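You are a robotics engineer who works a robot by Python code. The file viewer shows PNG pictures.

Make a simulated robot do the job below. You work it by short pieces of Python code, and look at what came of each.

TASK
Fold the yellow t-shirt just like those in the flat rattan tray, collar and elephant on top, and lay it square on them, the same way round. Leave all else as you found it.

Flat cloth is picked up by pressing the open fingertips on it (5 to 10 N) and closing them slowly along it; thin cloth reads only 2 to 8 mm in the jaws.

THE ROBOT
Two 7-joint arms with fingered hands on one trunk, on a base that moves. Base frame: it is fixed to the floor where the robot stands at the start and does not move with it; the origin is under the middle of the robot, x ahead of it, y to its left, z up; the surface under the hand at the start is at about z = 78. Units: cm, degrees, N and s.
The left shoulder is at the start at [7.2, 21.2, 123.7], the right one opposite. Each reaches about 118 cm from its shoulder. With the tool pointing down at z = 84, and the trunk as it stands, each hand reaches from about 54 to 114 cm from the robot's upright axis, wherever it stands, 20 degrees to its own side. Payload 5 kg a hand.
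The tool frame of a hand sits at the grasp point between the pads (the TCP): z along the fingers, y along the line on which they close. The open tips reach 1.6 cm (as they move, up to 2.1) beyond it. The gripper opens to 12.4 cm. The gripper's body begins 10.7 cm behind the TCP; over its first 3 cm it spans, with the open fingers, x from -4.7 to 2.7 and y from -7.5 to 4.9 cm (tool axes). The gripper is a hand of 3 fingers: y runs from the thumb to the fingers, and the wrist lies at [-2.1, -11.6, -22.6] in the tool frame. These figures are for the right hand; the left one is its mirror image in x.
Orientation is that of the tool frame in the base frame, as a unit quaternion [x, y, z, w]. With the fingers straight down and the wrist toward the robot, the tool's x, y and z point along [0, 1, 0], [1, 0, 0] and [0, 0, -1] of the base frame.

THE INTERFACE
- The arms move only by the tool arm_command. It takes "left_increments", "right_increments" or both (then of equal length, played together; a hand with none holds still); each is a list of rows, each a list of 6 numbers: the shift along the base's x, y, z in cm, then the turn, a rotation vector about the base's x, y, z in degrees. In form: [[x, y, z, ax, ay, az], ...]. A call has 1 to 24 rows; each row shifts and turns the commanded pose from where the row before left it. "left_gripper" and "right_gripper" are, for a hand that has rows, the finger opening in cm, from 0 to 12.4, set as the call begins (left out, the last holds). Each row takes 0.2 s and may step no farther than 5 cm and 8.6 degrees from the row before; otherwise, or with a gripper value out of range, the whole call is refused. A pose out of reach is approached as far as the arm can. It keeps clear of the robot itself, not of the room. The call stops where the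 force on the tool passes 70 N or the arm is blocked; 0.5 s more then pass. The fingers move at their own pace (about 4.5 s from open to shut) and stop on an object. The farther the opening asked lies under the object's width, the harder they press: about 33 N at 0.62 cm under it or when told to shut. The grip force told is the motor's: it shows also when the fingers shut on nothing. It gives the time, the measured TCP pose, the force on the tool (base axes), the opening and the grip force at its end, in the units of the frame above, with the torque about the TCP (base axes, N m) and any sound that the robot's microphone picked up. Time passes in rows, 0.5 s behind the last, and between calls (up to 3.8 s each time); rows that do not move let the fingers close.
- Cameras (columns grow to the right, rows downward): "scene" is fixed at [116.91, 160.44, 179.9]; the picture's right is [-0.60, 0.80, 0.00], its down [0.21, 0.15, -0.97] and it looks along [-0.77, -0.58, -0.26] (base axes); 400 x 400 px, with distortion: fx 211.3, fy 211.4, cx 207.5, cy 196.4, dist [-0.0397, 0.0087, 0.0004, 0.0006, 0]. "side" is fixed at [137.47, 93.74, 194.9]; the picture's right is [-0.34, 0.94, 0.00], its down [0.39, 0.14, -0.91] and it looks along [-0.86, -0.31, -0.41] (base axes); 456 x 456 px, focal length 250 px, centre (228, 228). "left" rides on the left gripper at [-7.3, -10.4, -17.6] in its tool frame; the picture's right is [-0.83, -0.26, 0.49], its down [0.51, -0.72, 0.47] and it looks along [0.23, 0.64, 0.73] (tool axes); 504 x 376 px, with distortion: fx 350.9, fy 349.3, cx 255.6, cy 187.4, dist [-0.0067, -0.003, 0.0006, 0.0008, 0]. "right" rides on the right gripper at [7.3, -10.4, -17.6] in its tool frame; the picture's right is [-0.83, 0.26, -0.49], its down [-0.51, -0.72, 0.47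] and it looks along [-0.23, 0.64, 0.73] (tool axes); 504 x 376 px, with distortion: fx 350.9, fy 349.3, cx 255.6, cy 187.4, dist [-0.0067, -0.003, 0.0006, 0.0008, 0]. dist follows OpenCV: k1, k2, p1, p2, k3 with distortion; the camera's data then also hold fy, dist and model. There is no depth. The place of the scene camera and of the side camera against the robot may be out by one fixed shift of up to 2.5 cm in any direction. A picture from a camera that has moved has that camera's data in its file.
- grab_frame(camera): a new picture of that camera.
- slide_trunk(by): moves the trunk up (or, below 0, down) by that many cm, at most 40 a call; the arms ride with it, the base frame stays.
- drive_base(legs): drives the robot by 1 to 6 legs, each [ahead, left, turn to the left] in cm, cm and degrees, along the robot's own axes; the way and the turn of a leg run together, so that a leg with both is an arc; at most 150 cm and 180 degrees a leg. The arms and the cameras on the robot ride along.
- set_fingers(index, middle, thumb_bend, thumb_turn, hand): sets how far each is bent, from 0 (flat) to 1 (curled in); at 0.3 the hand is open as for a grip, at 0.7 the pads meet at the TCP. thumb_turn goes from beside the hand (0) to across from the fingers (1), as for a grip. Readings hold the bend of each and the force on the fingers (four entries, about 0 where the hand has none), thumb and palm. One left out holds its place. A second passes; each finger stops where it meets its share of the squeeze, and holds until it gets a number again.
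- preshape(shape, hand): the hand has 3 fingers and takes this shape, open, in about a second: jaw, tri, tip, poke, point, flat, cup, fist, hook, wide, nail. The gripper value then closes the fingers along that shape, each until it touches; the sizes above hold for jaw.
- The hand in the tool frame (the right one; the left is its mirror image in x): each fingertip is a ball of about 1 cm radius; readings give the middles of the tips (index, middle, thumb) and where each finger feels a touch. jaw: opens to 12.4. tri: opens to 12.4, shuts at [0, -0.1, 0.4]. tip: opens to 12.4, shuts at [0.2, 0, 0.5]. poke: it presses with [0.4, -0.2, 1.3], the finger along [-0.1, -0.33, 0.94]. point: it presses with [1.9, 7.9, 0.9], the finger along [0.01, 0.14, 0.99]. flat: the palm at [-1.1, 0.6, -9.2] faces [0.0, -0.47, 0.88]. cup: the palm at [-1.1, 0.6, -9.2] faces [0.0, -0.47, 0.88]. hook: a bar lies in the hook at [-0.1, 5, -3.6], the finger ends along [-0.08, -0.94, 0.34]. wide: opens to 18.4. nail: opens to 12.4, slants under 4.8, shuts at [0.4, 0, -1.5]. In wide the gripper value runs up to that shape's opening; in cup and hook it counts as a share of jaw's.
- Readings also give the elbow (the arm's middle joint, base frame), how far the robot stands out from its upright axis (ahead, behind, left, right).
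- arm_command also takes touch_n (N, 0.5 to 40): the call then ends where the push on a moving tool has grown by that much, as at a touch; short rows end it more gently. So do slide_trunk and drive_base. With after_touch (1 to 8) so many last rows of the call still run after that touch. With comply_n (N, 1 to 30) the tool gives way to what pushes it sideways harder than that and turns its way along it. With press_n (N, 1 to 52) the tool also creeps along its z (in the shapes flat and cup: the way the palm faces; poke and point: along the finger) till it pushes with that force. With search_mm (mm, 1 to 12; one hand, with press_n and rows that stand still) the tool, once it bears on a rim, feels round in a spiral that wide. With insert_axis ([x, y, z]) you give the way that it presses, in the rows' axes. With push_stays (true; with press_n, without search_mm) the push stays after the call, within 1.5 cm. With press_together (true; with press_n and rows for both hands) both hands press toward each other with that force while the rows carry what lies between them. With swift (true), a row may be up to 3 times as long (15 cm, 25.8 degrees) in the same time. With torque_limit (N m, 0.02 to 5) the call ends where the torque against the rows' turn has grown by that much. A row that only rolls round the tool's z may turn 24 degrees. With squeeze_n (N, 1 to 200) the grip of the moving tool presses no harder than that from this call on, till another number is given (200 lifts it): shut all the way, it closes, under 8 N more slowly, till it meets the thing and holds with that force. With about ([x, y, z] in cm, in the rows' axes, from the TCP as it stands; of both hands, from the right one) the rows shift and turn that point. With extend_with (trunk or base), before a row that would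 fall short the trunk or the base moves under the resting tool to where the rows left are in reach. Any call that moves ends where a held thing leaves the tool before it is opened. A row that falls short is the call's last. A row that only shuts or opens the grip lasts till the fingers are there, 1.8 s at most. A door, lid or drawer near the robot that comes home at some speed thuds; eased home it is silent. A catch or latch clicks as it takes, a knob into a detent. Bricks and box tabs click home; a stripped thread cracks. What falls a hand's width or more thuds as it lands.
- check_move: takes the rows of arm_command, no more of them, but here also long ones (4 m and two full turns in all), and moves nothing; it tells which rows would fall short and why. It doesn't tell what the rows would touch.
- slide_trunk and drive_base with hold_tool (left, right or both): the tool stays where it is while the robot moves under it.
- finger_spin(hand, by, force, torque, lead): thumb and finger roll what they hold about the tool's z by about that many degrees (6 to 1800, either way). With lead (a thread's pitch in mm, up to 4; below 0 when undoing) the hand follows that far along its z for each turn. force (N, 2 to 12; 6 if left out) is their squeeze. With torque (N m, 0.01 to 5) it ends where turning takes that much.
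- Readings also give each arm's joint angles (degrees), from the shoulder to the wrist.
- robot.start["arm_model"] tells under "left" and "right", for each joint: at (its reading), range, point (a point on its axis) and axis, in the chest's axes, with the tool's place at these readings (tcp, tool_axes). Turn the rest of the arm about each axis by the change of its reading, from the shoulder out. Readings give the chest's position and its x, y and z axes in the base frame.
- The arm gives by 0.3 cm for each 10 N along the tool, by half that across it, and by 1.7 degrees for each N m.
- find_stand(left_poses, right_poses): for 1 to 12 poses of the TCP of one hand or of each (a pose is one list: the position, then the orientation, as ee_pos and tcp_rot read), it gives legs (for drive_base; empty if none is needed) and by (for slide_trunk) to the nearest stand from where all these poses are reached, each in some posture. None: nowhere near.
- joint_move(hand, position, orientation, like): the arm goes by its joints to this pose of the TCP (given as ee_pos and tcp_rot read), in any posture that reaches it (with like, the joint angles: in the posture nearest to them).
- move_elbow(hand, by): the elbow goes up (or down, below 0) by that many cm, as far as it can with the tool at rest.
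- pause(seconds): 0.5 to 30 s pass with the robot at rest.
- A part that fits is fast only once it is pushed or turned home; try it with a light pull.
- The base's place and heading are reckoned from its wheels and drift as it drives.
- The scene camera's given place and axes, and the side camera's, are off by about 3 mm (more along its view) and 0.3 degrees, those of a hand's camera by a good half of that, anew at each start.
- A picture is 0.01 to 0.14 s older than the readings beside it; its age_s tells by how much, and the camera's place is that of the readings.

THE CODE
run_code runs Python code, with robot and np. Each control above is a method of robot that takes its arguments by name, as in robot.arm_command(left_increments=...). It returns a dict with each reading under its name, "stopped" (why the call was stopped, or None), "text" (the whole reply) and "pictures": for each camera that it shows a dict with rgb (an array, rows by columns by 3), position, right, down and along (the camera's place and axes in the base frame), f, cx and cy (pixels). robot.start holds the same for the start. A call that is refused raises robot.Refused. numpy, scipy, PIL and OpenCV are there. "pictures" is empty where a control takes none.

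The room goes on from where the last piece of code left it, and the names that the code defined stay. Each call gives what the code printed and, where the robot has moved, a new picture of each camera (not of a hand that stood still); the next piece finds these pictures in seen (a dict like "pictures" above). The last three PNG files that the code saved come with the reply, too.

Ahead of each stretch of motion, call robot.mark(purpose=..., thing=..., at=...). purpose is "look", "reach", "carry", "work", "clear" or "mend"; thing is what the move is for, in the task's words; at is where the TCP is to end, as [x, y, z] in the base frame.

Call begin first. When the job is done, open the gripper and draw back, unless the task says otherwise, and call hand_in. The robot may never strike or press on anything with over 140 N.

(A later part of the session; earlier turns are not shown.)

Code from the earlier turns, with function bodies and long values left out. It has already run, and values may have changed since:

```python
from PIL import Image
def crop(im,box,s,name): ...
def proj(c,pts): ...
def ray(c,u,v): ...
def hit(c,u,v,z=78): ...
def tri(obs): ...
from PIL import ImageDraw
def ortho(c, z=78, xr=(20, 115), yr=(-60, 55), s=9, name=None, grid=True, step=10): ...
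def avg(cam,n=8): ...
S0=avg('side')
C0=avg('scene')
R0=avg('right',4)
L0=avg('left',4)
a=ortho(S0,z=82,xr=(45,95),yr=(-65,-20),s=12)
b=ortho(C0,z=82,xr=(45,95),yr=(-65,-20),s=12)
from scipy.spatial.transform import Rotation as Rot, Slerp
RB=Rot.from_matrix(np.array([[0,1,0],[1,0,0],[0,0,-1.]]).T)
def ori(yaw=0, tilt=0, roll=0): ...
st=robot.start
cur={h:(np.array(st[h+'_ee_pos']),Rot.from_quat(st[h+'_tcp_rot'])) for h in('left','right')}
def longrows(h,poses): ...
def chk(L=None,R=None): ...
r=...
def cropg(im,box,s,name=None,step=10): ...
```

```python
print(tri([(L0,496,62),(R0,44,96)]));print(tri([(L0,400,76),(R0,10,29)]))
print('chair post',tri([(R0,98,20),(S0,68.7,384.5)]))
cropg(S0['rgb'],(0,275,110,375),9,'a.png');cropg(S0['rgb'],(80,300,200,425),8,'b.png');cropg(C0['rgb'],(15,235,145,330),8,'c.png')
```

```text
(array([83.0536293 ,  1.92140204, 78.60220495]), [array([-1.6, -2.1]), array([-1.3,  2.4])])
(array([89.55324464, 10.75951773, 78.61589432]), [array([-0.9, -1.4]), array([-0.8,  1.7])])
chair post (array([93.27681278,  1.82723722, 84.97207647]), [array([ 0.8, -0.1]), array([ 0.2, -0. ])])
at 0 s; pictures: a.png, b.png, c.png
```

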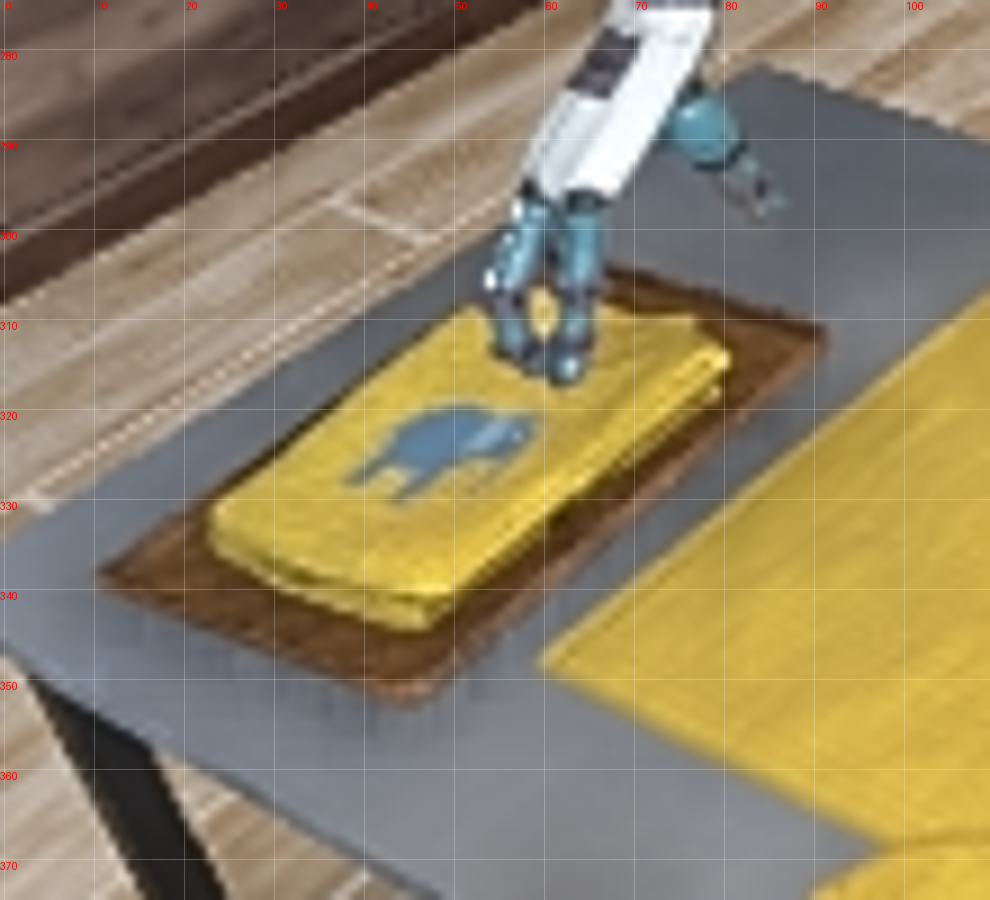

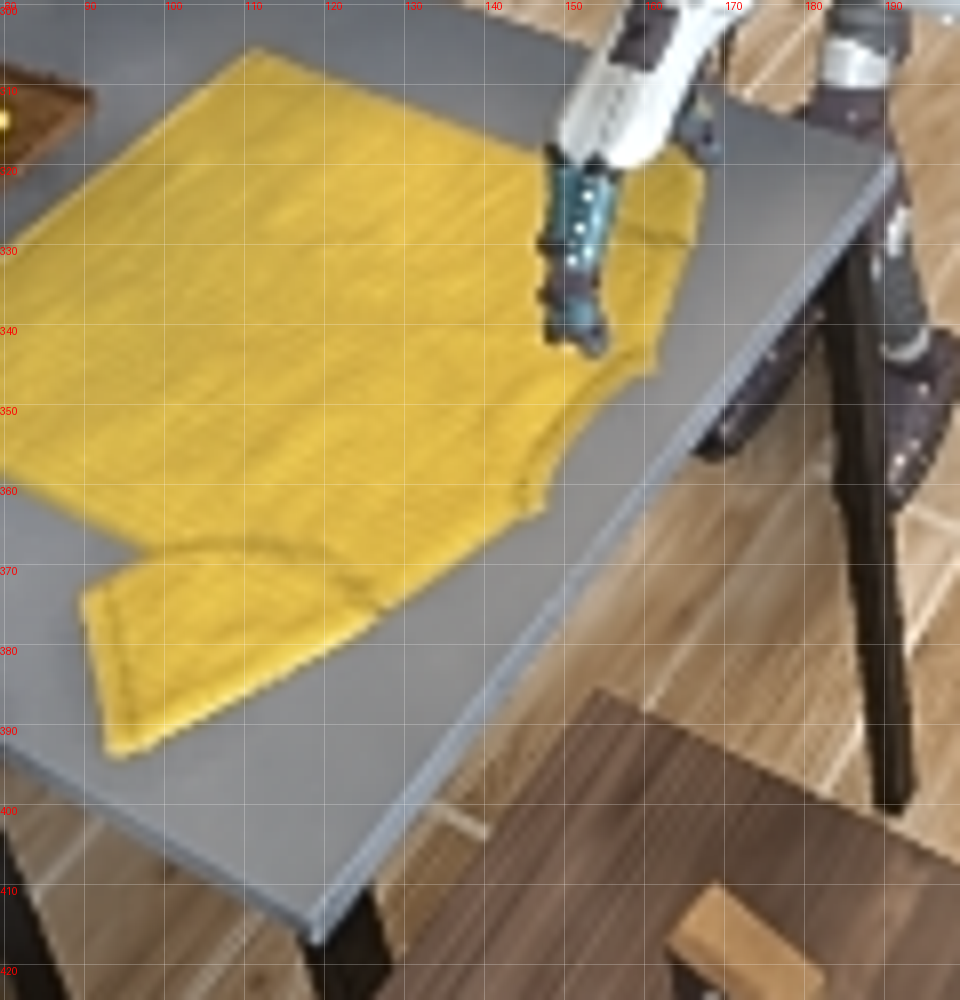

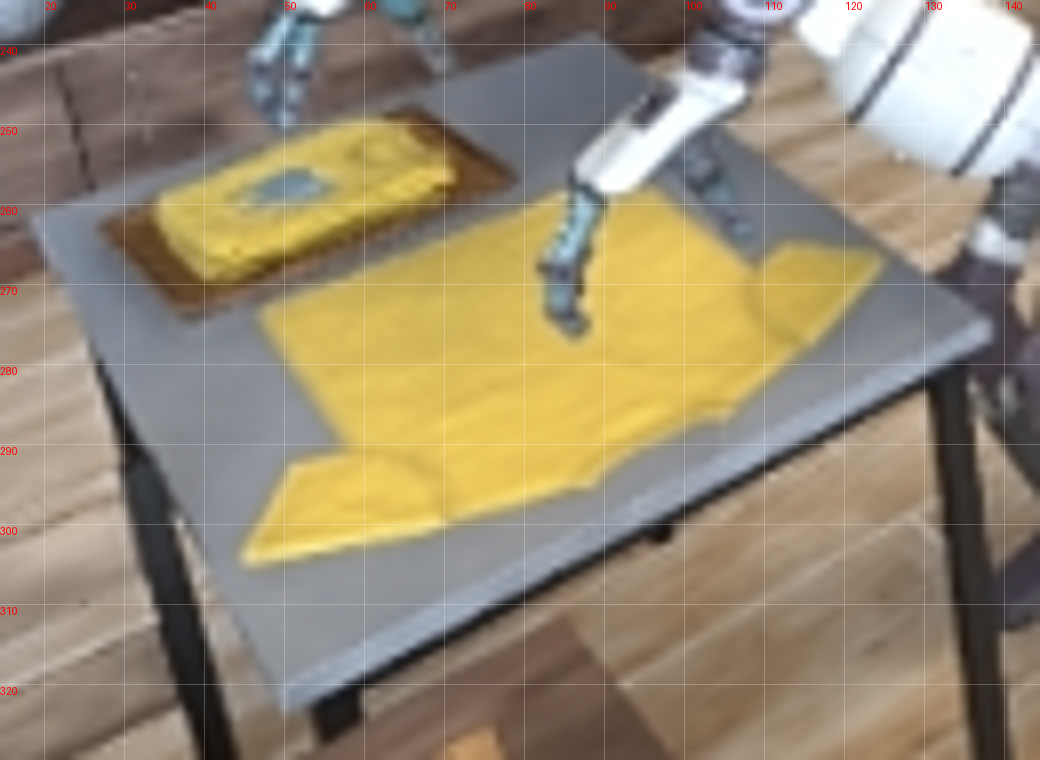

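```python
from scipy.optimize import least_squares
# name: z prior, {cam:(u,v)}
obs={
'hemfar':(78.2,{'R':(222.5,245.3),'S':(59.3,348),'C':(46.3,273.5)}),
'slvlow':(78.8,{'R':(44.5,98),'L':(496,62),'S':(89.3,373.8),'C':(50.8,292.7)}),
'slvtip':(78.8,{'R':(10.5,29.5),'L':(398,76),'S':(93,393.6),'C':(44.7,304.6)}),
'armpit':(78.3,{'R':(10,109.5),'S':(98.5,368.6),'C':(57.5,290.6)}),
'colfar':(78.3,{'L':(385.5,253),'S':(147.3,363.3),'C':(88.8,295.3)}),
'colnear':(78.3,{'L':(441,362),'S':(161.3,345.8),'C':(106,286.2)}),
'shfar':(78.6,{'L':(383,168),'S':(127.8,375.8),'C':(69.8,299.6)}),
'tabFL':(78,{'L':(291.5,132),'S':(118.3,414.2),'C':(50,320.3)}),
'tabNL':(78,{'S':(191,317.8),'C':(138.3,274.3)}),
'tabNR':(78,{'S':(84.3,281.5),'C':(88.5,238.5)}),
'tabFR':(78,{'R':(441,317),'C':(18.3,261.7)}),
'trayFL':(None,{'R':(261,228),'S':(45,352.3),'C':(37.5,274.8)}),
'trayFR':(None,{'R':(406,305),'S':(9.8,338.3),'C':(26.5,263)}),
'trayNL':(None,{'S':(91.7,311.3),'C':(79.3,257)}),
'eleg':(None,{'R':(357,332),'S':(38.3,328.2)}),
'ele':(None,{'S':(49.5,323.8),'C':(50,258)}),
'hemnear':(78.2,{'S':(110.7,305.2)}),
'ntip':(78.8,{'C':(125,267)}),
'nlow':(78.8,{'C':(112,264.5)}),
'narmpit':(78.3,{'C':(109,267.8)}),
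'shnear':(78.6,{'S':(166.3,329.8),'C':(116,277.5)}),
}
names=list(obs); cams={'R':R0,'L':L0,'S':S0,'C':C0}
def adj(c,t,w):
    c=dict(c);r=Rot.from_rotvec(np.radians(w));c['position']=c['position']+t
    for k in('right','down','along'):c[k]=r.apply(c[k])
    return c
def unpack(x):
    cs={'S':adj(S0,x[0:3]+x[3:6],x[6:9]),'C':adj(C0,x[9:12]+x[12:15],x[15:18]),'R':adj(R0,x[18:21],x[21:24]),'L':adj(L0,x[24:27],x[27:30])}
    return cs,x[30],x[31:].reshape(-1,3)
sig=np.array([1.5]*3+[.3]*3+[.3]*3+[1.5]*3+[.3]*3+[.3]*3+[.3]*3+[.2]*3+[.3]*3+[.2]*3+[.4])
def res(x):
    cs,dz,pts=unpack(x);r=list(x[:31]/sig)
    for n,p in zip(names,pts):
        z,o=obs[n]
        if z:r.append((p[2]-z-dz)/.25)
        for k,uv in o.items(): r+=list((proj(cs[k],p)-uv)/(0.5 if k in'SC' else 1.5))
    return np.array(r)
x0=np.r_[np.zeros(31),np.concatenate([hit(cams[list(obs[n][1])[0]],*list(obs[n][1].values())[0],obs[n][0] or 81) for n in names])]
so=least_squares(res,x0);cs,dz,pts=unpack(so.x);np.set_printoptions(precision=2,suppress=True,linewidth=150)
print(so.cost,so.x[:31]);PT=dict(zip(names,pts))
for n in names:print(n,PT[n])
CAL=so.x.copy()
def fixS(c):return adj(c,CAL[0:3]+CAL[3:6],CAL[6:9])
def fixC(c):return adj(c,CAL[9:12]+CAL[12:15],CAL[15:18])
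z=PT['eleg'][2]
a=ortho(fixS(S0),z=z,xr=(45,95),yr=(-65,-20),s=12,step=5);b=ortho(fixC(C0),z=z,xr=(45,95),yr=(-65,-20),s=12,step=5);c=ortho(R0,z=z,xr=(45,95),yr=(-65,-20),s=12,step=5)
Image.fromarray(np.hstack([np.array(a),np.array(b),np.array(c)])).save('c.png')
```

```text
15.536311361057933 [-0.46 -0.26 -0.43 -0.02 -0.01 -0.02  0.22 -0.07  0.08 -0.64 -0.37 -0.82 -0.03 -0.01 -0.03  0.    0.07 -0.42 -0.08 -0.07  0.1  -0.06  0.01  0.07
  0.13  0.1   0.13 -0.01 -0.06  0.09 -0.31]
hemfar [ 77.57 -25.91  78.05]
slvlow [83.36  1.85 78.34]
slvtip [90.06 11.02 78.31]
armpit [79.66  3.49 78.11]
colfar [68.37 24.77 77.9 ]
colnear [56.86 25.48 78.06]
shfar [77.89 19.92 78.35]
tabFL [92.64 27.78 77.73]
tabNL [32.64 30.96 77.64]
tabNR [ 27.22 -63.49  77.7 ]
tabFR [ 86.36 -67.18  77.57]
trayFL [ 82.5  -29.9   78.66]
trayFR [ 83.13 -56.67  79.26]
trayNL [ 50.14 -31.79  78.18]
eleg [ 73.87 -45.63  81.72]
ele [ 69.23 -42.89  81.89]
hemnear [ 41.09 -24.86  77.89]
ntip [34.33 15.58 78.49]
nlow [38.9   3.6  78.49]
narmpit [42.64  5.35 77.99]
shnear [46.47 21.94 78.25]
at 0 s; pictures: c.png
```

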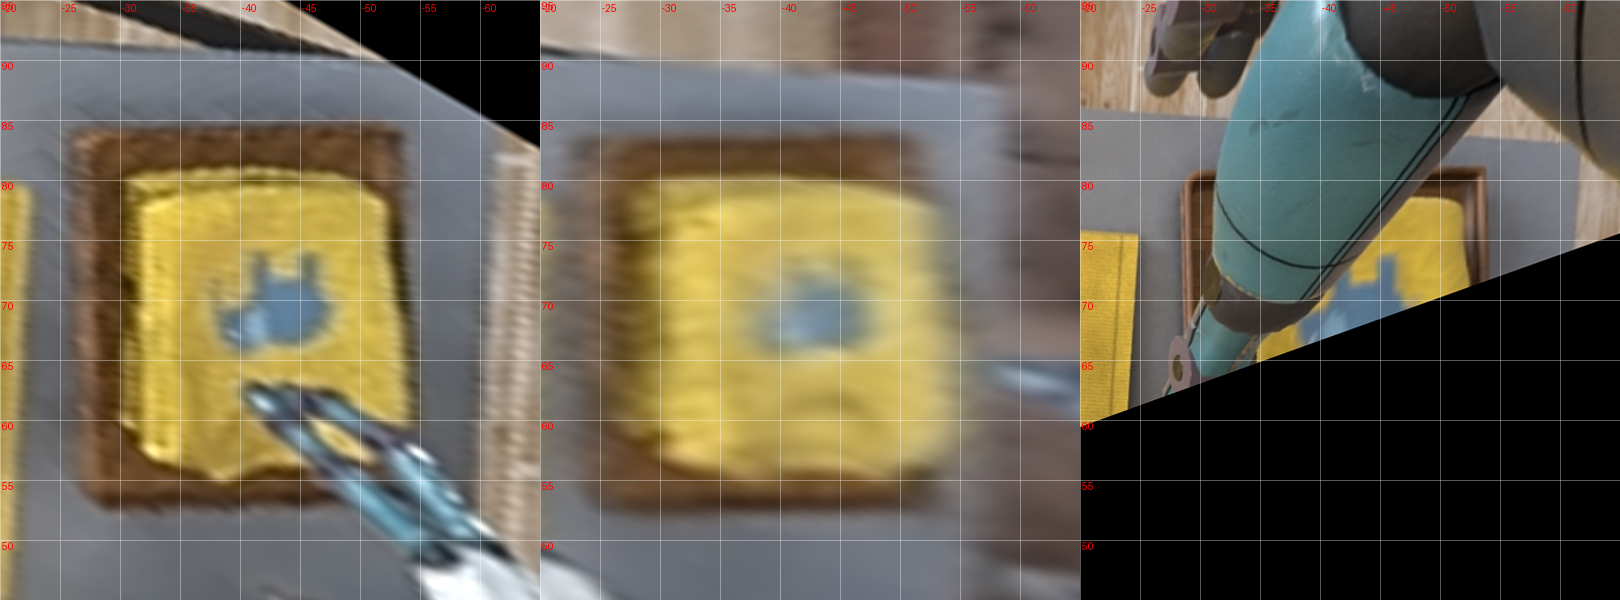

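```python
from scipy.interpolate import PchipInterpolator
last=robot.start
def sync(r):
    global last
    last=r
    for h in('left','right'):
        if h+'_ee_pos' in r: cur[h]=(np.array(r[h+'_ee_pos'],float),Rot.from_quat(r[h+'_tcp_rot']))
def show(r,extra=()):
    print('t',r.get('time_s'),'stopped',r['stopped'])
    for h in('left','right'):
        if h+'_ee_pos' in r:
            e=(Rot.from_quat(r[h+'_tcp_rot'])*RB.inv()).as_euler('ZXY',degrees=True)
            print(h,r[h+'_ee_pos'],'yaw,tilt,roll',np.round([e[0],-e[2],e[1]],1),'F',r[h+'_force'],'gap',r[h+'_finger_gap'],'grip',r[h+'_grasp_force'],'ff',r.get(h+'_finger forces'),*[(k,r.get(h+'_'+k)) for k in extra])
def path(h,wps,n,ts=None,ease=True):
    ps=[cur[h][0]]+[np.array(w[0],float) for w in wps]; rs=[cur[h][1]]+[w[1] for w in wps]
    if ts is None:
        d=[max(np.linalg.norm(ps[i+1]-ps[i]),np.degrees((rs[i+1]*rs[i].inv()).magnitude())*.5,1e-3) for i in range(len(wps))]
        ts=np.r_[0,np.cumsum(d)]/np.sum(d)
    else: ts=np.r_[0,ts]
    s=np.linspace(0,1,n+1)
    if ease: s=0.4*s+0.6*(s*s*(3-2*s))
    s=np.clip(s,0,1);ts[-1]=1
    pp=PchipInterpolator(ts,np.array(ps))(s); rr=Slerp(ts,Rot.concatenate(rs))(s)
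    return [[*map(float,pp[i+1]-pp[i]),*map(float,np.degrees((rr[i+1]*rr[i].inv()).as_rotvec()))] for i in range(n)]
def move(L=None,R=None,n=10,lg=None,rg=None,ts=None,ease=True,dry=False,hold=0,**kw):
    a={}
    if L: a['left_increments']=path('left',L,n,ts,ease)+[[0]*6]*hold
    if R: a['right_increments']=path('right',R,n,ts,ease)+[[0]*6]*hold
    if dry:
        for k,v in a.items(): v=np.array(v);print(k,'max step',np.linalg.norm(v[:,:3],axis=1).max().round(2),np.linalg.norm(v[:,3:],axis=1).max().round(2))
        t=robot.check_move(**a)['text'];print('\n'.join(x for x in t.split('\n') if 'fingertips at' not in x));return
    if lg is not None:a['left_gripper']=lg
    if rg is not None:a['right_gripper']=rg
    r=robot.arm_command(**a,**kw);sync(r);show(r);return r
TH=-3.7;U=np.array([np.cos(np.radians(TH)),np.sin(np.radians(TH)),0]);V=np.array([-U[1],U[0],0]);O=np.array([59.3,-25.0,0])
def S(u,v,z):return O+u*U+v*V+[0,0,z]
def toS(p):d=np.array(p)-O;return np.array([d@U,d@V,p[2]])
for n in names[:7]+names[-5:]:print(n,toS(PT[n]))
gl=S(23,36.2,0);gr=S(15,2.6,0);print(gl,gr)
robot.mark(purpose='reach',thing='yellow t-shirt (far sleeve and far hem corner)',at=list(S(23,36.2,79.5)))
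r=move(L=[(S(19,38.5,91),ori(TH))],R=[((68,-22.8,96.5),ori(-2))],n=15,lg=3.8,rg=3.8)
show(r,('fingertips',));R1=r['pictures']['right'];L1=r['pictures']['left']
```

```text
hemfar [18.29  0.27 78.05]
slvlow [22.28 28.35 78.34]
slvtip [28.37 37.93 78.31]
armpit [18.48 29.75 78.11]
colfar [ 5.84 50.26 77.9 ]
colnear [-5.69 50.22 78.06]
shfar [15.65 46.02 78.35]
hemnear [-18.18  -1.03  77.89]
ntip [-27.53  38.89  78.49]
nlow [-22.21  27.22  78.49]
narmpit [-18.58  29.21  77.99]
shnear [-15.83  46.01  78.25]
[84.59  9.64  0.  ] [ 74.44 -23.37   0.  ]
t 3.5 stopped None
left [80.76, 12.13, 91.01] yaw,tilt,roll [-3.5 -0.   0.2] F [0.2, -0.4, 0.1] gap 3.78 grip 0.1 ff [0.0, 0.0, 0.0, 0.1, 0.0, 0.0]
right [67.94, -22.76, 96.48] yaw,tilt,roll [-2.1  0.2  0. ] F [-0.2, 0.4, -0.3] gap 3.65 grip 0.0 ff [0.1, 0.0, 0.0, 0.0, 0.0, 0.0]
t 3.5 stopped None
left [80.76, 12.13, 91.01] yaw,tilt,roll [-3.5 -0.   0.2] F [0.2, -0.4, 0.1] gap 3.78 grip 0.1 ff [0.0, 0.0, 0.0, 0.1, 0.0, 0.0] ('fingertips', [[-0.82, 2.81, 0.51], [1.49, 2.87, 0.47], [-0.02, -3.02, 0.23]])
right [67.94, -22.76, 96.48] yaw,tilt,roll [-2.1  0.2  0. ] F [-0.2, 0.4, -0.3] gap 3.65 grip 0.0 ff [0.1, 0.0, 0.0, 0.0, 0.0, 0.0] ('fingertips', [[0.81, 2.78, 0.51], [-1.49, 2.73, 0.52], [0.02, -2.9, 0.38]])
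Traceback (most recent call last):
  File "code8", line 43, in <module>
    show(r,('fingertips',));R1=r['pictures']['right'];L1=r['pictures']['left']
                               ~~~~~~~~~~~~~^^^^^^^^^
KeyError: 'right'
at 3 s; pictures: scene, right, left, side
```

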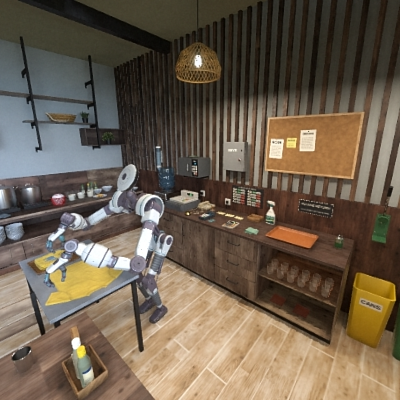

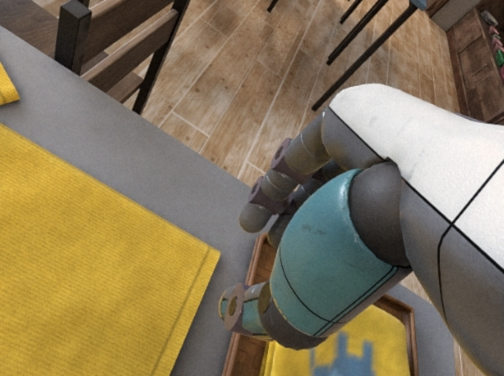

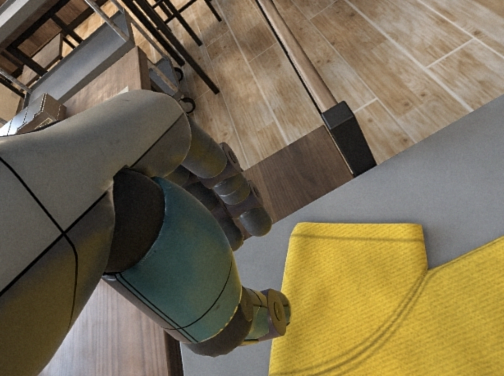

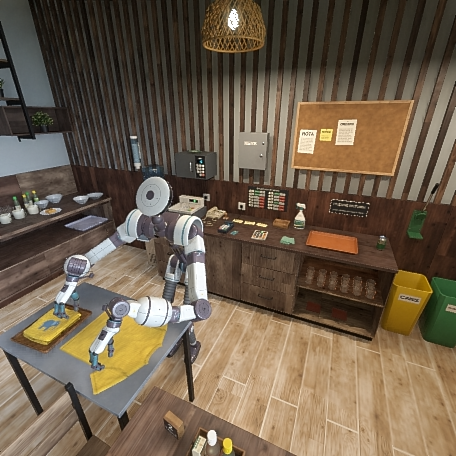

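```python
R1=avg('right',4);L1=avg('left',4);S1=fixS(avg('side',6));C1=fixC(avg('scene',6))
print(cur)
cropg(R1['rgb'],(200,230,460,376),4,'a.png')
a=ortho(R1,z=81.2,xr=(60,90),yr=(-60,-15),s=18,step=5,name='b.png')
b=ortho(L1,z=78.4,xr=(72,96),yr=(-5,25),s=24,step=2,name='c.png')
print(tri([(L1,421,224),(L0,496,62),(R0,44,96)]),tri([(L1,297,224),(L0,400,76),(R0,10,29)]))
print(tri([(R1,220.5,251.5),(R0,222.5,245.3),(S1,59.3,348)]))
```

```text
{'left': (array([80.76, 12.13, 91.01]), Rotation.from_matrix(array([[ 0.06,  1.  ,  0.  ],
                            [ 1.  , -0.06,  0.  ],
                            [ 0.  , -0.  , -1.  ]]))), 'right': (array([ 67.94, -22.76,  96.48]), Rotation.from_matrix(array([[ 0.04,  1.  ,  0.  ],
                            [ 1.  , -0.04, -0.  ],
                            [ 0.  ,  0.  , -1.  ]])))}
(array([82.88,  1.8 , 78.72]), [array([-3.5, -0.1]), array([ 0.4, -2.7]), array([-1.3,  3.1])]) (array([89.45, 10.85, 78.66]), [array([ 1. , -1.7]), array([-1.2, -0.8]), array([-2.1,  1.3])])
(array([ 77.57, -25.76,  78.19]), [array([-0.3,  0.1]), array([ 0.6, -0.1]), array([0.1, 0. ])])
at 3 s; pictures: a.png, b.png, c.png
```

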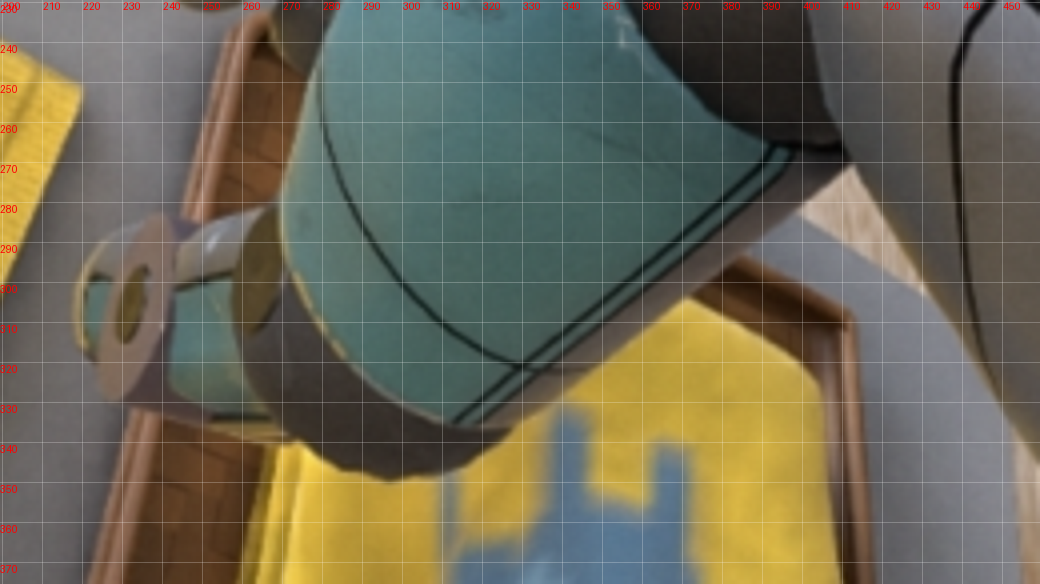

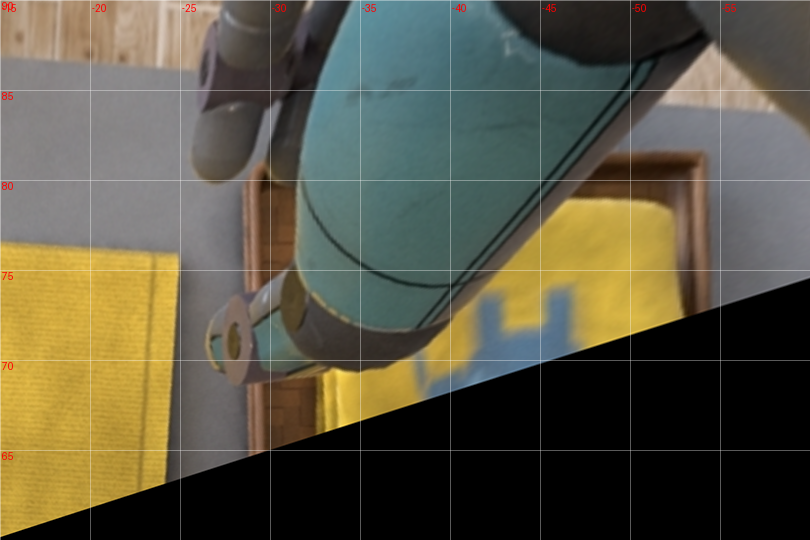

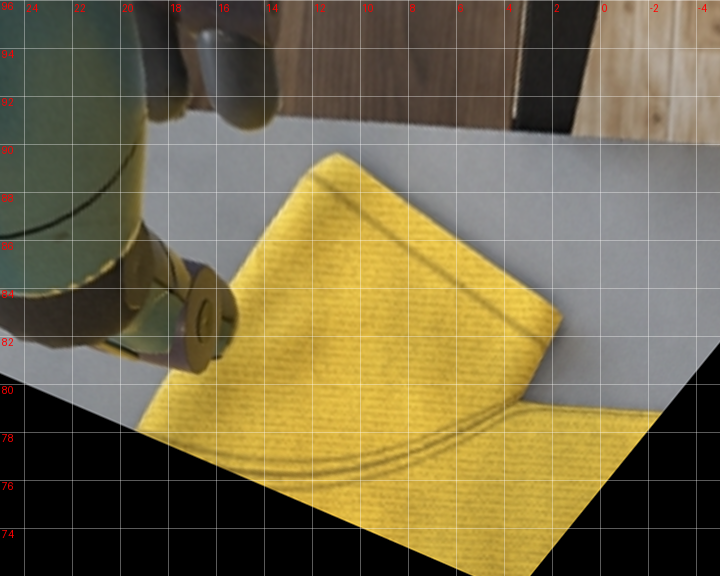

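```python
robot.mark(purpose='reach',thing='yellow t-shirt (far sleeve and far hem corner)',at=[84.3,9.7,79.5])
r=move(L=[((84.1,9.9,84),ori(TH)),((84.3,9.7,80.4),ori(TH))],R=[((74.0,-23.1,84.5),ori(TH)),((74.4,-23.1,80.4),ori(TH))],n=10,ts=[.7,1])
Z=[[0]*6]
r=robot.arm_command(left_increments=Z*5,right_increments=Z*5,press_n=7);sync(r);show(r,('fingertips',));print(r['text'])
```

```text
t 5.8 stopped None
left [84.29, 9.74, 80.34] yaw,tilt,roll [-4.1 -0.2 -0. ] F [0.3, -0.3, -0.1] gap 3.78 grip 0.1 ff [0.1, 0.0, 0.0, 0.0, 0.0, 0.0]
right [74.41, -23.14, 80.4] yaw,tilt,roll [-3.4 -0.4 -0.1] F [0.3, 0.3, -0.1] gap 3.66 grip 0.1 ff [0.1, 0.0, 0.0, 0.0, 0.0, 0.0]
t 7.3 stopped None
left [84.28, 9.75, 79.82] yaw,tilt,roll [-4.   0.3  0. ] F [0.6, -0.4, 6.7] gap 3.82 grip 0.0 ff [0.1, 0.0, 0.1, 0.0, 0.0, 0.0] ('fingertips', [[-0.82, 2.81, 0.51], [1.52, 2.83, 0.42], [-0.02, -3.02, 0.23]])
right [74.37, -23.14, 79.35] yaw,tilt,roll [-3.5 -0.2 -0. ] F [0.2, -0.3, 8.7] gap 3.7 grip 0.0 ff [0.0, 0.0, 0.1, 0.0, 0.0, 0.0] ('fingertips', [[0.81, 2.78, 0.51], [-1.49, 2.73, 0.52], [-0.06, -3.04, 0.36]])
time_s: 7.3
left_ee_pos: [84.28, 9.75, 79.82]
left_tcp_rot: [0.731, 0.682, 0.002, 0.002]
left_force: [0.6, -0.4, 6.7]
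left_mean force: [0.2, -0.15, 3.72]
left_torque: [0.03, -0.15, 0.01]
left_finger_gap: 3.82
left_grasp_force: 0.0
left_shape: jaw
left_bend: [0.58, 0.58, 0.57, 1.0]
left_finger forces: [0.1, 0.0, 0.1, 0.0, 0.0, 0.0]
left_fingertips: [[-0.82, 2.81, 0.51], [1.52, 2.83, 0.42], [-0.02, -3.02, 0.23]]
left_joint angles: [66.0, 21.7, -37.7, 91.0, 20.3, -77.7, 32.2]
left_elbow: [37.71, 36.82, 90.2]
right_ee_pos: [74.37, -23.14, 79.35]
right_tcp_rot: [0.728, 0.685, -0.001, -0.001]
right_force: [0.2, -0.3, 8.7]
right_mean force: [0.19, -0.04, 2.35]
right_torque: [-0.02, 0.05, -0.01]
right_finger_gap: 3.7
right_grasp_force: 0.0
right_shape: jaw
right_bend: [0.58, 0.58, 0.58, 1.0]
right_finger forces: [0.0, 0.0, 0.1, 0.0, 0.0, 0.0]
right_fingertips: [[0.81, 2.78, 0.51], [-1.49, 2.73, 0.52], [-0.06, -3.04, 0.36]]
right_joint angles: [58.0, 41.7, -38.3, 108.1, 26.3, -77.6, 44.9]
right_elbow: [28.61, -51.4, 93.27]
left joints allow a turn about the tool's z of: [190.0, -120.0]
right joints allow a turn about the tool's z of: [60.0, -220.0]
trunk travel left (down, up): [-43.1, 13.2]
robot x, y, heading: [0.05, 0.03, 0.2]
stands out: [92.0, 26.0, 46.0, 61.0]
chest position: [5.3, 0.01, 124.71]
chest axes: [[0.8893, -0.0001, -0.4572], [0.0001, 1.0, -0.0001], [0.4572, 0.0001, 0.8893]]
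at 7 s; pictures: scene, right, left, side
```

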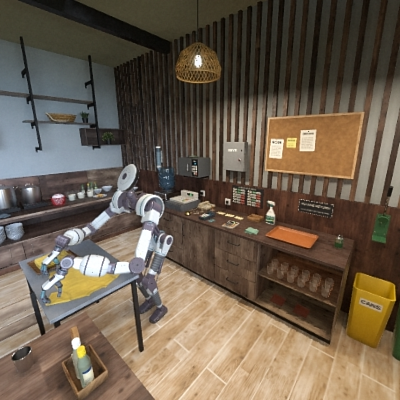

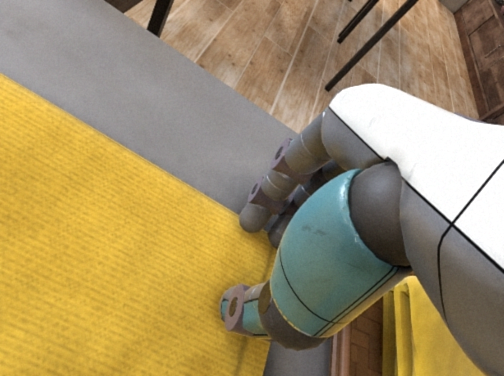

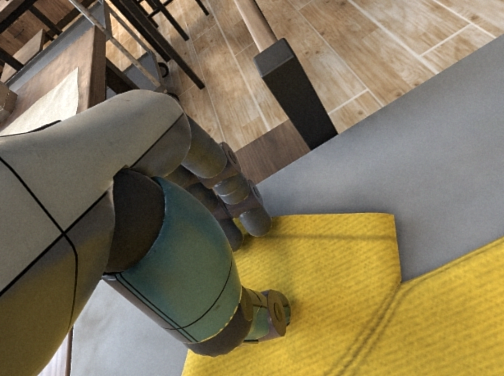

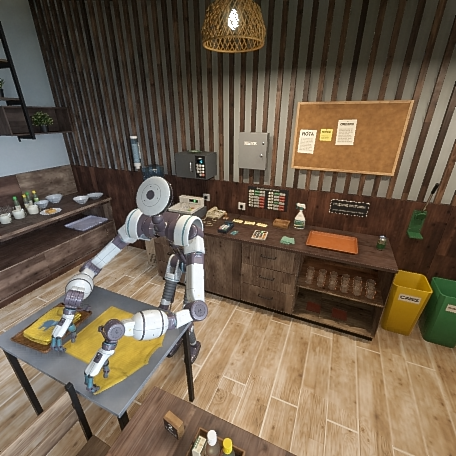

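```python
r=robot.arm_command(left_increments=Z*9,right_increments=Z*9,press_n=7,left_gripper=0,right_gripper=0);sync(r);show(r,('fingertips',))
```

```text
t 11.5 stopped None
left [84.24, 9.73, 79.85] yaw,tilt,roll [-4.   0.2  0. ] F [-1.3, 0.9, 7.8] gap 0.0 grip 32.8 ff [0.0, 0.0, 0.0, 0.1, 0.1, 0.0] ('fingertips', [[-1.01, 0.62, 0.46], [1.61, 0.12, 0.42], [-0.03, -0.96, 0.47]])
right [74.38, -23.07, 79.4] yaw,tilt,roll [-3.5 -0.2 -0. ] F [0.5, 0.5, 6.3] gap 0.0 grip 33.2 ff [0.0, 0.1, 0.1, 0.0, 0.1, 0.0] ('fingertips', [[0.86, 0.49, 0.56], [-1.44, 0.26, 0.43], [0.04, -1.09, 0.55]])
at 12 s; pictures: scene, right, left, side
```

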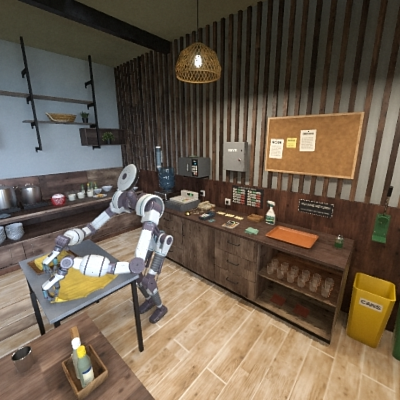

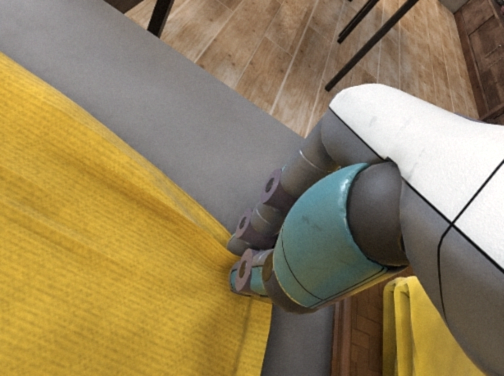

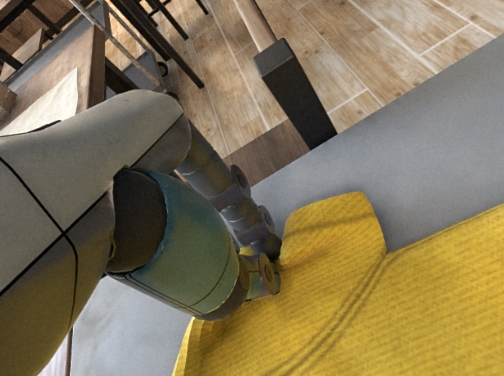

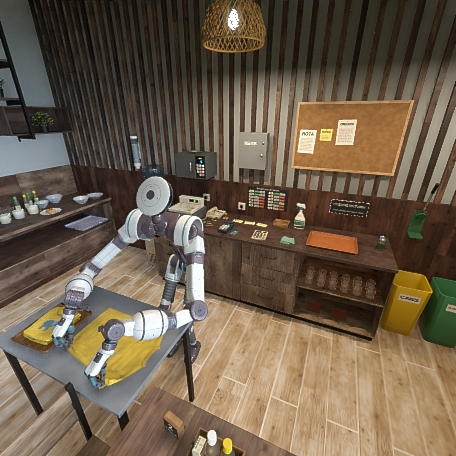

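```python
S2=fixS(avg('side',4));ortho(S2,z=78.1,xr=(28,98),yr=(-35,35),s=12,step=5,name='a.png')
print(toS(cur['left'][0]),toS(cur['right'][0]))
robot.mark(purpose='work',thing='yellow t-shirt: fold the far side in',at=list(S(0,36.2,81.3)))
r=move(L=[(S(19,36.2,84.3),ori(TH,4)),(S(12,36.2,88),ori(TH,14))],R=[(S(12.8,2.9,81.8),ori(TH,4)),(S(10.8,2.9,83.2),ori(TH,14))],n=10,ts=[.45,1])
def sideview(name='b.png',box=(30,290,190,420),s=6):
    c=fixS(avg('side',4));crop(c['rgb'],box,s,name);return c
S3=sideview()
```

```text
[22.65 36.27 79.85] [14.92  2.9  79.4 ]
t 14.1 stopped None
left [73.64, 10.34, 87.53] yaw,tilt,roll [-3.6 13.8  0.1] F [0.1, 0.6, -0.4] gap 0.0 grip 33.4 ff [0.1, 0.0, 0.0, 0.1, 0.0, 0.1]
right [70.28, -22.82, 82.83] yaw,tilt,roll [-3.8 13.9  0.2] F [0.3, 0.0, -0.1] gap 0.0 grip 33.4 ff [0.0, 0.0, 0.0, 0.0, 0.1, 0.0]
at 14 s; pictures: scene, right, left, side, a.png, b.png
```

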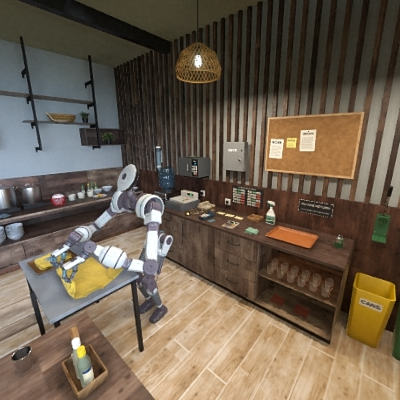

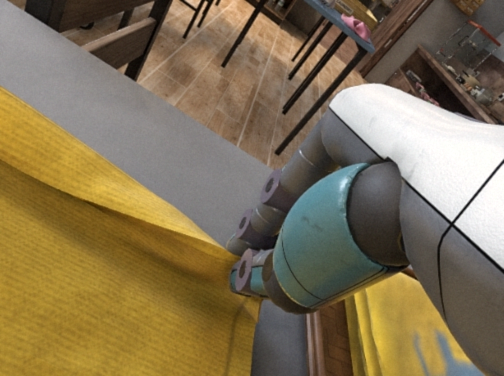

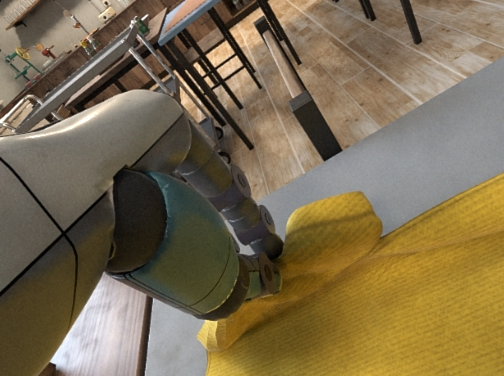

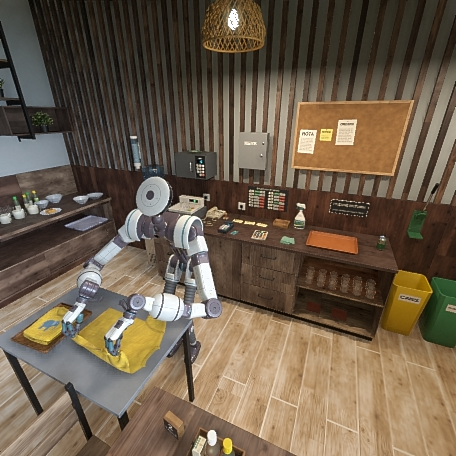

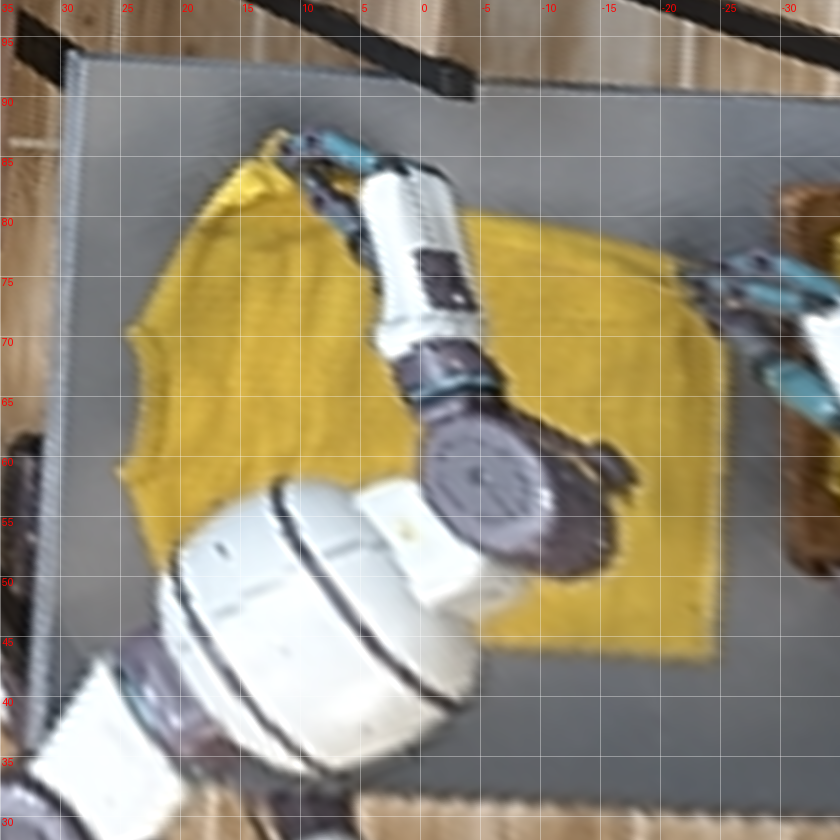

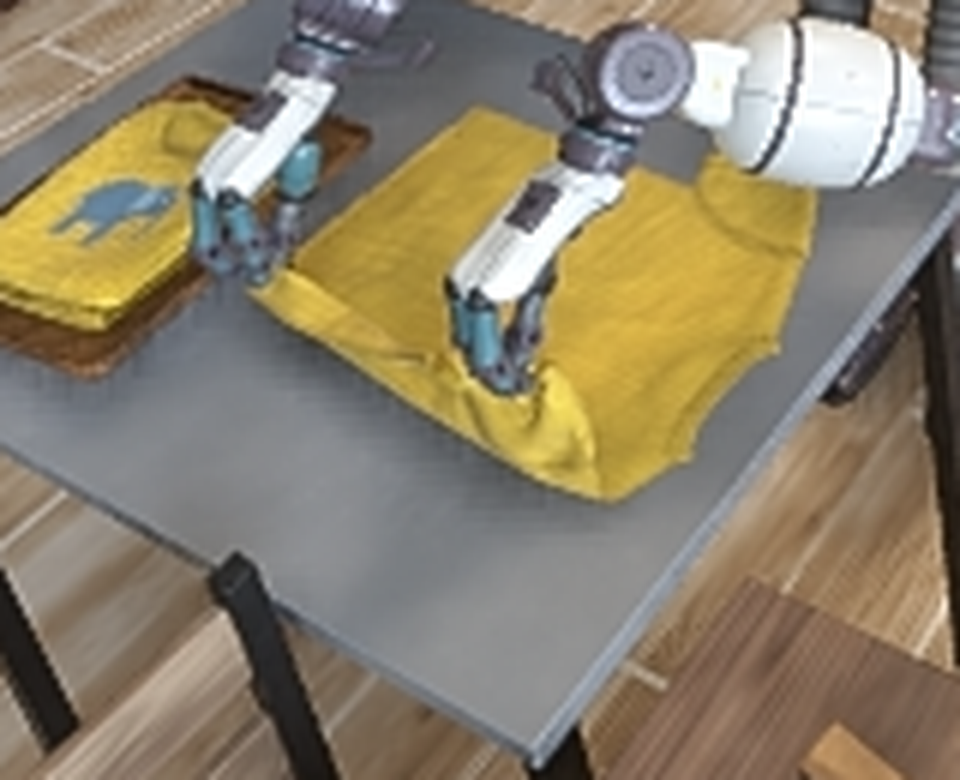

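```python
ortho(S3,z=78.1,xr=(28,98),yr=(-35,35),s=12,step=5,name='a.png')
C3=fixC(avg('scene',4));ortho(C3,z=78.1,xr=(28,98),yr=(-35,35),s=12,step=5,name='b.png')
ortho(fixS(S0),z=78.1,xr=(28,98),yr=(-35,35),s=12,step=5,name='c.png')
```

```text
at 14 s; pictures: a.png, b.png, c.png
```

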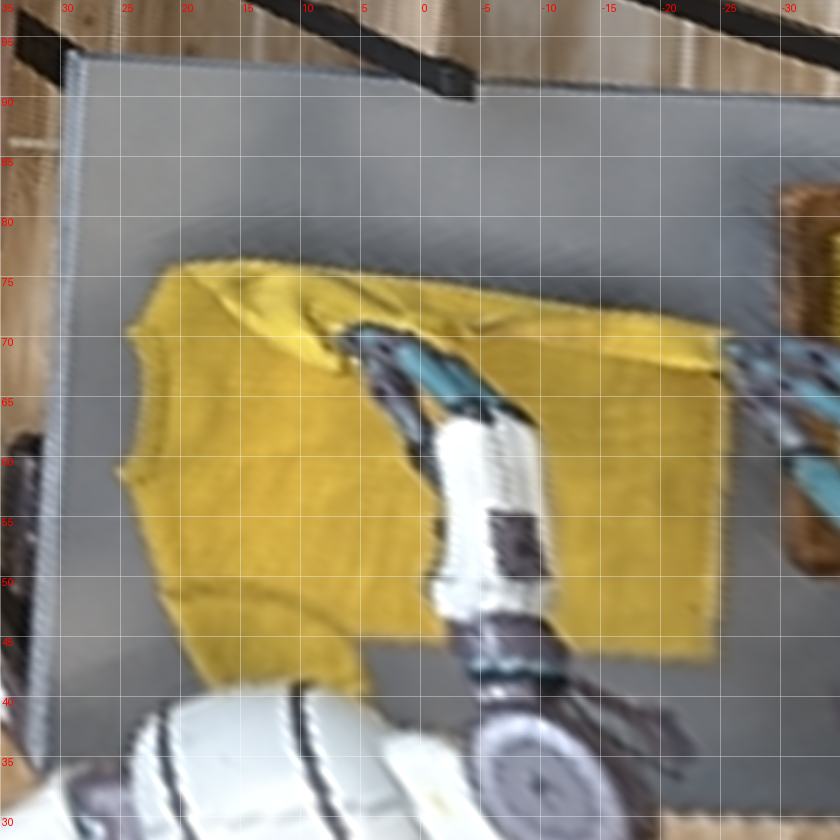

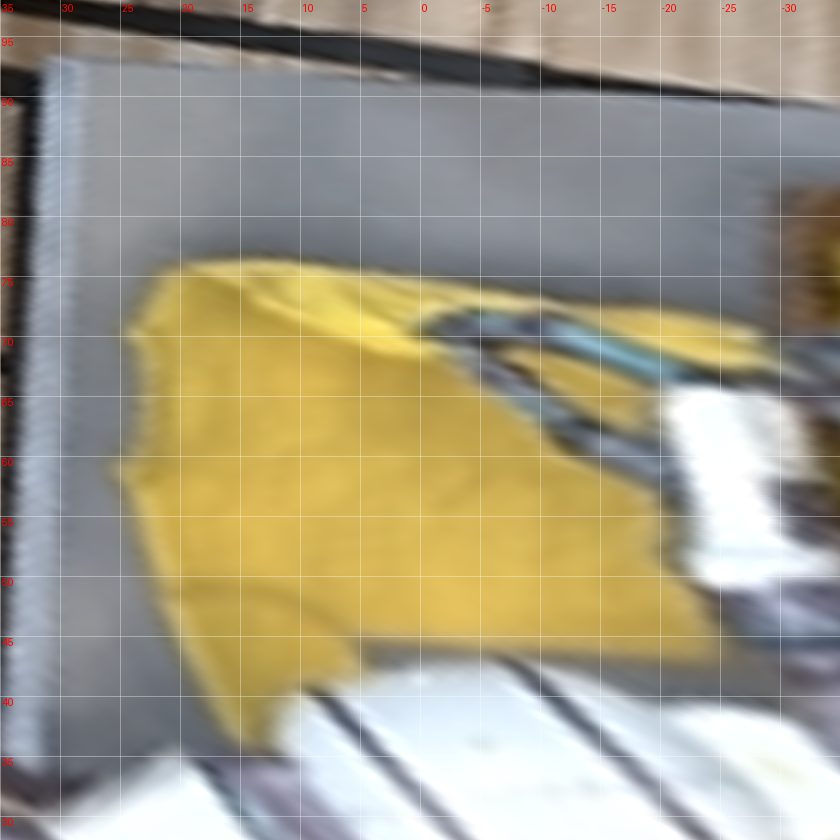

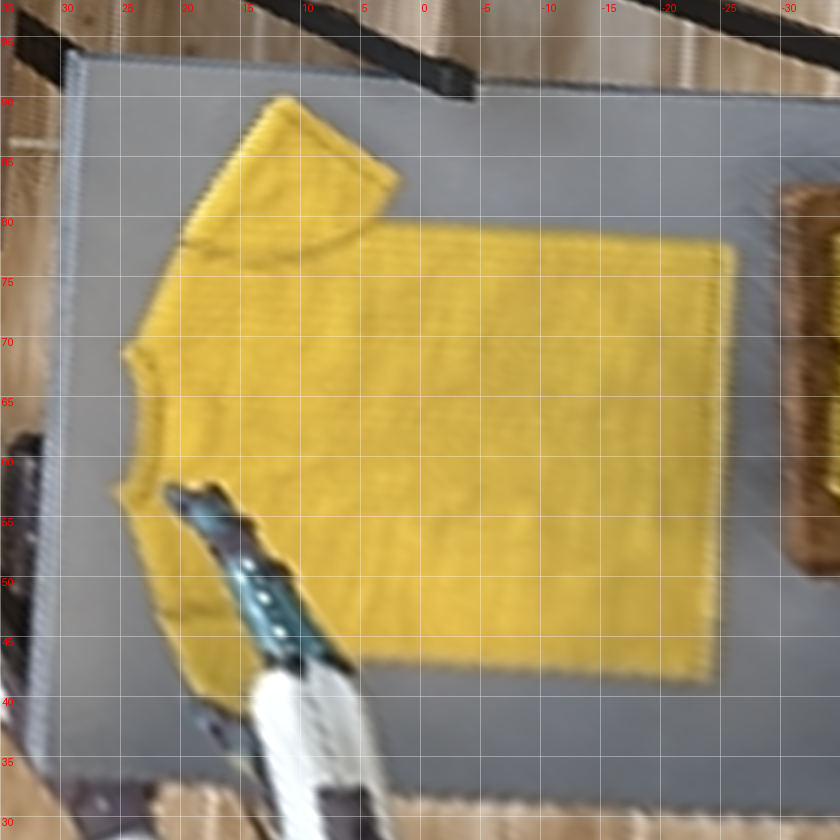

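```python
O=np.array([61.1,-25.3,0])
print(last['left_elbow'],last['right_elbow'])
Lw=[(S(5,36.4,85.8),ori(TH,26)),(S(0.6,36.4,81.8),ori(TH,34))];Rw=[(S(7.8,3.1,82.5),ori(TH,26)),(S(6.8,3.1,81.5),ori(TH,34))]
move(L=Lw,R=Rw,n=10,ts=[.55,1],dry=True)
r=move(L=Lw,R=Rw,n=10,ts=[.55,1]);print(r['left_elbow'],r['right_elbow'])
S4=sideview();ortho(S4,z=78.1,xr=(28,98),yr=(-35,35),s=12,step=5,name='a.png')
```

```text
[30.1, 42.9, 87.59] [22.7, -54.4, 92.79]
left_increments max step 1.52 2.86
right_increments max step 0.36 2.84
every row is in reach
t 16.8 stopped None
left [64.04, 10.98, 81.82] yaw,tilt,roll [-3.8 34.2 -0.1] F [0.2, -0.5, 0.0] gap 0.0 grip 33.1 ff [0.0, 0.0, 0.1, 0.0, 0.1, 0.0]
right [68.13, -22.66, 81.51] yaw,tilt,roll [-3.6 34.2 -0.4] F [0.4, 0.5, 0.2] gap 0.0 grip 33.3 ff [0.0, 0.0, 0.0, 0.0, 0.1, 0.0]
[13.39, 46.9, 83.71] [14.49, -54.49, 90.0]
at 17 s; pictures: scene, right, left, side, b.png, a.png
```

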